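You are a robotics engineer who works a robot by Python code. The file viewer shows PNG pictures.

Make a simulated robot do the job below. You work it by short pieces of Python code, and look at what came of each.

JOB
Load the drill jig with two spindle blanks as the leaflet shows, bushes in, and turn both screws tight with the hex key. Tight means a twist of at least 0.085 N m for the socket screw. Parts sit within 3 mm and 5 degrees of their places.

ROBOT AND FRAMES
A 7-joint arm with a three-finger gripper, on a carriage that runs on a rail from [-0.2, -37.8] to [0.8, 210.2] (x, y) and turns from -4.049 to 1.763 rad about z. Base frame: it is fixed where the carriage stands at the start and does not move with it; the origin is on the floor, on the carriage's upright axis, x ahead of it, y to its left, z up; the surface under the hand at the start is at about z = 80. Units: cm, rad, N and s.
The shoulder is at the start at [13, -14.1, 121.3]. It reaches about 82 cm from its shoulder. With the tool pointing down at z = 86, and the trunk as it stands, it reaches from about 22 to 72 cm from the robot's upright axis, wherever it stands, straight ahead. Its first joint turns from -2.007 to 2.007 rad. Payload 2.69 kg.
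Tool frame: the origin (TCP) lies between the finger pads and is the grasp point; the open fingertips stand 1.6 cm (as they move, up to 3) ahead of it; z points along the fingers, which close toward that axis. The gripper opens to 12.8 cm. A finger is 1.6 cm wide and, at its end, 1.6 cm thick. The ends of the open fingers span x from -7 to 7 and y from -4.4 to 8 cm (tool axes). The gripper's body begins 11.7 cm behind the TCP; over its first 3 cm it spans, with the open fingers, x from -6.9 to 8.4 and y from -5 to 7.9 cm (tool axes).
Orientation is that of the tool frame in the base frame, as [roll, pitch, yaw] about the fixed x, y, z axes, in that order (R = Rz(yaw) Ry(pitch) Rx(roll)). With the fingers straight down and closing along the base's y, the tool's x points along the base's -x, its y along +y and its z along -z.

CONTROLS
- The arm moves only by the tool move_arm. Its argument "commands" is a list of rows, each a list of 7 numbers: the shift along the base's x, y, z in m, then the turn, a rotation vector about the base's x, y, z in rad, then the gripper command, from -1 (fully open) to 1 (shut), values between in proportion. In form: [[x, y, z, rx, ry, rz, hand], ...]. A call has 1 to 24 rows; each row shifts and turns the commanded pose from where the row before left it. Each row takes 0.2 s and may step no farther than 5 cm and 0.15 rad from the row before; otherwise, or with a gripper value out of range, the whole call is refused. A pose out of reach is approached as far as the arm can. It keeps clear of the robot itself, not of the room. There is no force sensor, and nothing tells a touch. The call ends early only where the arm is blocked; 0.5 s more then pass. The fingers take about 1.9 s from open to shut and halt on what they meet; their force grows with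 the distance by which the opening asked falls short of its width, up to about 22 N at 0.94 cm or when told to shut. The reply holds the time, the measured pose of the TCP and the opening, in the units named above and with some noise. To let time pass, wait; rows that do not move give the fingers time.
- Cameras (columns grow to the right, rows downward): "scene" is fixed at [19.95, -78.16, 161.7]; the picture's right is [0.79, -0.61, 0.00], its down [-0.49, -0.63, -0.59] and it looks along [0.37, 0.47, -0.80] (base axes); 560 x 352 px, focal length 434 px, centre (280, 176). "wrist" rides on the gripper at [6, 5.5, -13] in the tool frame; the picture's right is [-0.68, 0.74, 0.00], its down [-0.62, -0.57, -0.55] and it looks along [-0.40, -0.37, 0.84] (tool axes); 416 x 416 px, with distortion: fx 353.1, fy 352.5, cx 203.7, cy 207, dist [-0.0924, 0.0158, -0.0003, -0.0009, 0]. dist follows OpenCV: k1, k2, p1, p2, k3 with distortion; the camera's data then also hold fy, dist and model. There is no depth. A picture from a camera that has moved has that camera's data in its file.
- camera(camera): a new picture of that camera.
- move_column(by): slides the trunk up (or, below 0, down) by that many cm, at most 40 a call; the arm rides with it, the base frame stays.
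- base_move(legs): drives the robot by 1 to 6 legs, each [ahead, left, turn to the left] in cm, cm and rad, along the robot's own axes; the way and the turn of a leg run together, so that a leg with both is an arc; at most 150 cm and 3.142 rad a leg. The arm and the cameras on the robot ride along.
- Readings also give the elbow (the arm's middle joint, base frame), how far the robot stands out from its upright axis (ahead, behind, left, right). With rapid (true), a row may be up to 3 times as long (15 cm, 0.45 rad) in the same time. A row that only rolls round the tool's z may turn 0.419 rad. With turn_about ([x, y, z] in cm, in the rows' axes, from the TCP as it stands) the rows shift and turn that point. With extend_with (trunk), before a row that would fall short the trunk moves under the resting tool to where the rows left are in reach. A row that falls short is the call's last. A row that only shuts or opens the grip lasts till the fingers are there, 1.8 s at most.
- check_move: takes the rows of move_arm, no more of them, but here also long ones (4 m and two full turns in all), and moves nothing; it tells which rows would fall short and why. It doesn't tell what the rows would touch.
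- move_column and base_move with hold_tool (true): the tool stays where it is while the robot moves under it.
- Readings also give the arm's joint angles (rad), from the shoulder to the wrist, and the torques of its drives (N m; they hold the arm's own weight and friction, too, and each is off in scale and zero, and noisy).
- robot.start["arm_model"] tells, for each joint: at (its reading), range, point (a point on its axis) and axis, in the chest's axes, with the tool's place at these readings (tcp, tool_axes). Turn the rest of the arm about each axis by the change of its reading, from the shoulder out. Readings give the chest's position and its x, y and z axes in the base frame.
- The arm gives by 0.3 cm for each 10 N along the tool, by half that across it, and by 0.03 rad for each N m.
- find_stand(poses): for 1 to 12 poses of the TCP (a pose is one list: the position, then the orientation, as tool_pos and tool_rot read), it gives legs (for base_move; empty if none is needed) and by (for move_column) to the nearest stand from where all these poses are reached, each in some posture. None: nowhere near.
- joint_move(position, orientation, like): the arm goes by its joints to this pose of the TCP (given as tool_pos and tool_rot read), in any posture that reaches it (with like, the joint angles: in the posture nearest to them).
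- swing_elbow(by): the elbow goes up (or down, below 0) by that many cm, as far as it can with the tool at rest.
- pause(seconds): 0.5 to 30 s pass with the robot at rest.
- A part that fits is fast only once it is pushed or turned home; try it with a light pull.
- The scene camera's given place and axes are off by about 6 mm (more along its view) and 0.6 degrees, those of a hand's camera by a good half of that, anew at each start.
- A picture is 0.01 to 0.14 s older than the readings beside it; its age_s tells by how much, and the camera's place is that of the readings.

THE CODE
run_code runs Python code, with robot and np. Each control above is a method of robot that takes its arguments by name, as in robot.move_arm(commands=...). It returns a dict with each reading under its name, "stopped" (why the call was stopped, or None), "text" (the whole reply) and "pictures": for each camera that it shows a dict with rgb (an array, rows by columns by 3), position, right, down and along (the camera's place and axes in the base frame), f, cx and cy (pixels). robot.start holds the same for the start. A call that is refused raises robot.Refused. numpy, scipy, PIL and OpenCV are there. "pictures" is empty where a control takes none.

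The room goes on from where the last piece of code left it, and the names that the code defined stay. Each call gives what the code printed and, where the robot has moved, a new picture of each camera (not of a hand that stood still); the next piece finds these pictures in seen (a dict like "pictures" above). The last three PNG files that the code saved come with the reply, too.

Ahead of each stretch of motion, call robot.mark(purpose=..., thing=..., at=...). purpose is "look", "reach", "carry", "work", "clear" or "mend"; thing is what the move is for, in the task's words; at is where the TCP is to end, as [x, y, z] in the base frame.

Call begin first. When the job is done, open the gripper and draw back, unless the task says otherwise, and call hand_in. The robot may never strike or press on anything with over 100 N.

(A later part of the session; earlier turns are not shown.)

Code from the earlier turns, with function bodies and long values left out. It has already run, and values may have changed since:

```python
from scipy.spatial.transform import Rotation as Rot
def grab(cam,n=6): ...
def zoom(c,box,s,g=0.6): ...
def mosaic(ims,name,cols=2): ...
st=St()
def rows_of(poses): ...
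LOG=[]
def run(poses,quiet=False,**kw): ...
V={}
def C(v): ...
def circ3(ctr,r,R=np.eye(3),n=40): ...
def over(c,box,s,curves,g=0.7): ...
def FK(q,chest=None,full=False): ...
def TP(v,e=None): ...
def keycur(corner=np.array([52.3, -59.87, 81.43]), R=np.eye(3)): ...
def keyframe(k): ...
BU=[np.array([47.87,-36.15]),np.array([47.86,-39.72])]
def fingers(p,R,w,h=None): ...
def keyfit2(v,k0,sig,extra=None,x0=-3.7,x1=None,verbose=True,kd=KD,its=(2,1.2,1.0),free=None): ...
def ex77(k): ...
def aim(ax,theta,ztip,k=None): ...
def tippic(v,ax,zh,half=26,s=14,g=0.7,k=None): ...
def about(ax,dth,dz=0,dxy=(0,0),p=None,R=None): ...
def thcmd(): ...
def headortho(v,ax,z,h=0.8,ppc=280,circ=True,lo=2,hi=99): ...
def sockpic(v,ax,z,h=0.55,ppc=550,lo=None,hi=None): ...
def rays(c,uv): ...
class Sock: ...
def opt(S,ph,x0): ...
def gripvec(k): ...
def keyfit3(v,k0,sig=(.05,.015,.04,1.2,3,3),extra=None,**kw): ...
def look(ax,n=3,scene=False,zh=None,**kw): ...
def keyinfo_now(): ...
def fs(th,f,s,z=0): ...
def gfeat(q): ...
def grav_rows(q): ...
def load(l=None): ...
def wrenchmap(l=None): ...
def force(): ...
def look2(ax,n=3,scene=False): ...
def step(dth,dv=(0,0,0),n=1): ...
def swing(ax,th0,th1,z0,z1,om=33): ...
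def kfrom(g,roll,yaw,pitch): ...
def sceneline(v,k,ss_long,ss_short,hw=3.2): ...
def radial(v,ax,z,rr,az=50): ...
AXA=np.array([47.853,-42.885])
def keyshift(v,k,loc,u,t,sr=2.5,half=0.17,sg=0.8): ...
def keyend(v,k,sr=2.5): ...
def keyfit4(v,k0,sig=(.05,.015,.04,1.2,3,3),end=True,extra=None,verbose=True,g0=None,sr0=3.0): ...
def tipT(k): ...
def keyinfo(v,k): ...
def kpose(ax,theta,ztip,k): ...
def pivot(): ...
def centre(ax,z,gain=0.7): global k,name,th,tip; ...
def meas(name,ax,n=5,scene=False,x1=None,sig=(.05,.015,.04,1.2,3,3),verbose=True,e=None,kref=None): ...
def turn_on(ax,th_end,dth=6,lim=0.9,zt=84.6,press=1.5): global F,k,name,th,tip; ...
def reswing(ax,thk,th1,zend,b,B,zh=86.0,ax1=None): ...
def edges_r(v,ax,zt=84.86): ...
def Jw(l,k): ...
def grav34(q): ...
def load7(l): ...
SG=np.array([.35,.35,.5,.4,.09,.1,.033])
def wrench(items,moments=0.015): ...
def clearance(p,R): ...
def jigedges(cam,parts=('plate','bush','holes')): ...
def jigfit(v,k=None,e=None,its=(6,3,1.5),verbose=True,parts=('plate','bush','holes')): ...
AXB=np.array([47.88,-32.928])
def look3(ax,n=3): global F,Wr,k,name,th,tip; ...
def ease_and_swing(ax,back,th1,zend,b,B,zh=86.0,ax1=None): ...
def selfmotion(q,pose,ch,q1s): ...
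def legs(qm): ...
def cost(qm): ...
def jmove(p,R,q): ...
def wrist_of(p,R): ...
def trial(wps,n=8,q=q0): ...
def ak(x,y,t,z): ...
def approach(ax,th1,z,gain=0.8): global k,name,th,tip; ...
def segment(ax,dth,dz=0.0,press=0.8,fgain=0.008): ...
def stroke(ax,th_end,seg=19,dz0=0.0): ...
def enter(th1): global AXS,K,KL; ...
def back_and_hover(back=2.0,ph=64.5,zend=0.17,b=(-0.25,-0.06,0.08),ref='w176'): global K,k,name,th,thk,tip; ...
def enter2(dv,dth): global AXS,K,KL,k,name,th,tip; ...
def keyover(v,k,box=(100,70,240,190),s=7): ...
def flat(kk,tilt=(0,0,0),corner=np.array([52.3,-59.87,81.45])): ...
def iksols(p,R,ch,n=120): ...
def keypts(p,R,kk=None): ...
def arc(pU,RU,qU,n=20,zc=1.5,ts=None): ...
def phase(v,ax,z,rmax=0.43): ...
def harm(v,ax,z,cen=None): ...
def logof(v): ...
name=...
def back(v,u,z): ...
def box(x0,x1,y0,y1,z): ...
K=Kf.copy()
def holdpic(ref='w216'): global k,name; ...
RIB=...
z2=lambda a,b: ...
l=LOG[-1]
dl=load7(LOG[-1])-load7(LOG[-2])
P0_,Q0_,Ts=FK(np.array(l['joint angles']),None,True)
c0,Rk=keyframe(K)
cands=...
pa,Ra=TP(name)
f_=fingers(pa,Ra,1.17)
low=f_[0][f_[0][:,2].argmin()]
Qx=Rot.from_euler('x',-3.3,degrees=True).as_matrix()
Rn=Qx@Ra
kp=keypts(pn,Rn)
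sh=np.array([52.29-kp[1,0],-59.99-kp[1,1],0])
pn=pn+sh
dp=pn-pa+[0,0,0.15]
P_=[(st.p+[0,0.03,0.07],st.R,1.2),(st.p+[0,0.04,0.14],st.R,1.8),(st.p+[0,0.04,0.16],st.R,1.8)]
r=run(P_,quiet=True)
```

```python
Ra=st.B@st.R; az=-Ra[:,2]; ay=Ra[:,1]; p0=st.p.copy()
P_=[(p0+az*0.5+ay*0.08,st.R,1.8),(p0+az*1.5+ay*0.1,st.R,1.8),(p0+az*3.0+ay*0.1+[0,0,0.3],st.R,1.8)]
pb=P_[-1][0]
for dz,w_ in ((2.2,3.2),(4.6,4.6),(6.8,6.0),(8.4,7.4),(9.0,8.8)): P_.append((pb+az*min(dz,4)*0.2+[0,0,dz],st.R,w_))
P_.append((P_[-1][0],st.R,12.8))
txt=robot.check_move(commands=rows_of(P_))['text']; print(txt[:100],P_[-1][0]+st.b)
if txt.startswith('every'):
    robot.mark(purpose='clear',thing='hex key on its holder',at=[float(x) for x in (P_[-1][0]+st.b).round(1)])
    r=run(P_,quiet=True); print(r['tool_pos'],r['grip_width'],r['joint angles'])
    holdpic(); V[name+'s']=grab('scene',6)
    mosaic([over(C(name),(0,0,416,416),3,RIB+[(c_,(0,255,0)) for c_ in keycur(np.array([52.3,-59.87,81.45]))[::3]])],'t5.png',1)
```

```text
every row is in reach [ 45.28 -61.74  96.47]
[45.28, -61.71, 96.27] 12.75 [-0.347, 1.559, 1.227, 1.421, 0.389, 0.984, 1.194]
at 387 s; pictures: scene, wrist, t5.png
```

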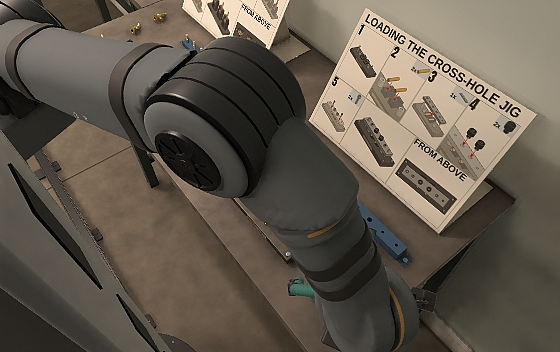

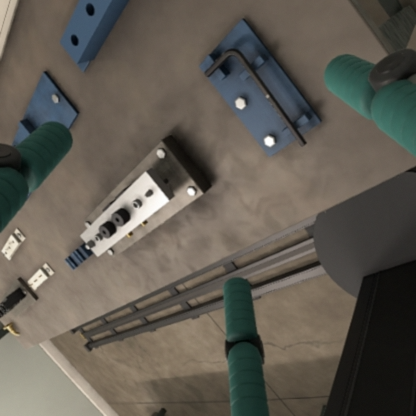

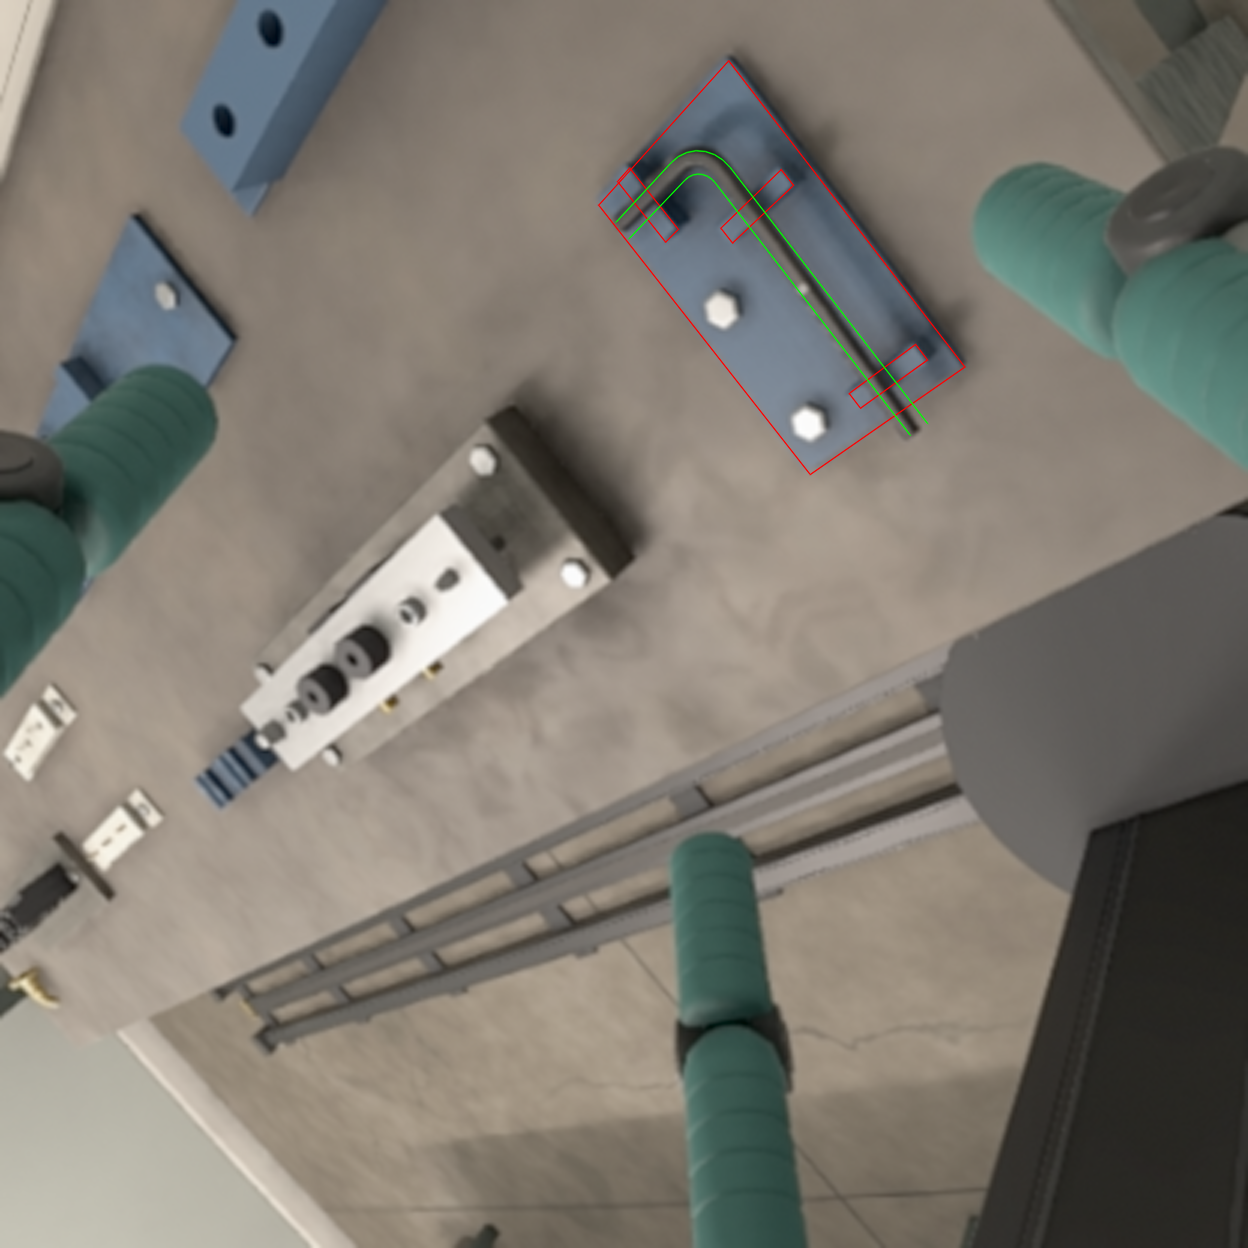

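```python
cur=[circ3(np.r_[b_,85.45],0.86) for b_ in BU]+[(circ3(np.r_[a_,84.83],0.5),(0,255,0)) for a_ in (AXA,AXB)]
ims=[over(C('w215'),(0,40,210,290),4,cur),over(C('w214'),(10,100,280,240),4,cur),zoom(V[name+'s'],(305,5,535,235),4,0.9),over(C(name),(60,125,220,270),6,cur)]
mosaic(ims,'t6.png',2)
```

```text
at 387 s; pictures: none, as the robot has not moved
```

View /workdir/runs/start0/t6.png

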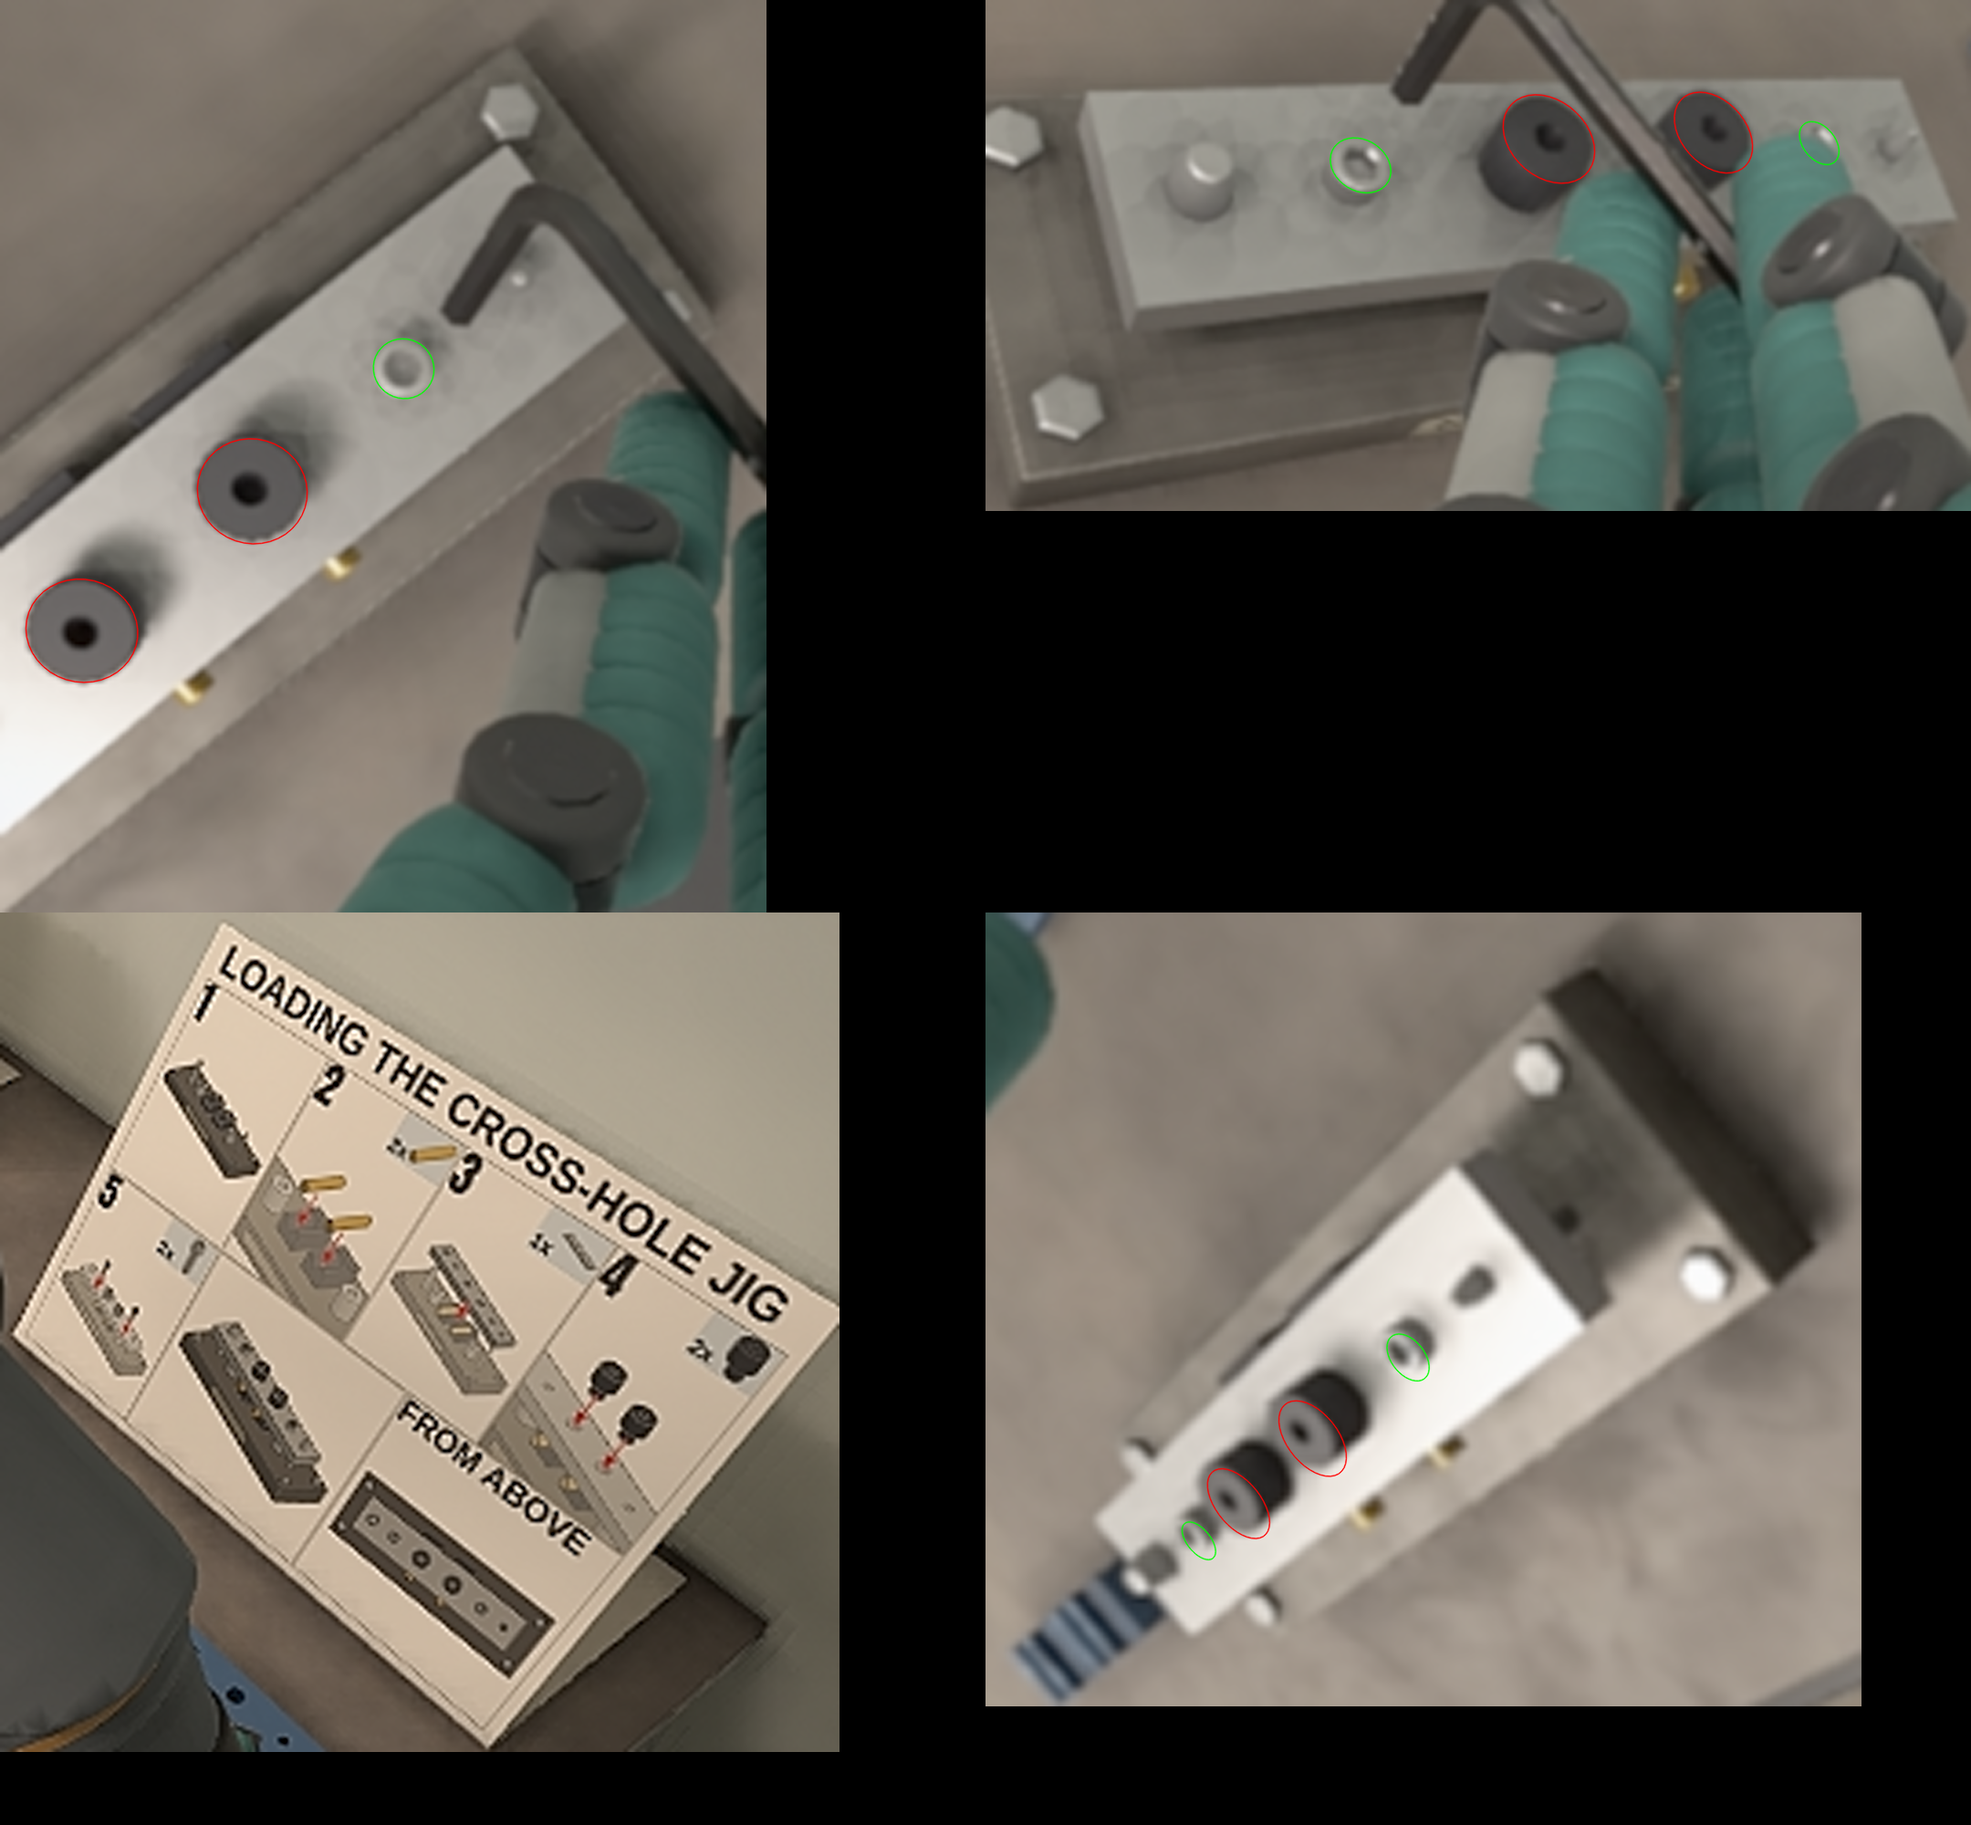

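Request:
hand_in()

```text
Handed in.
```

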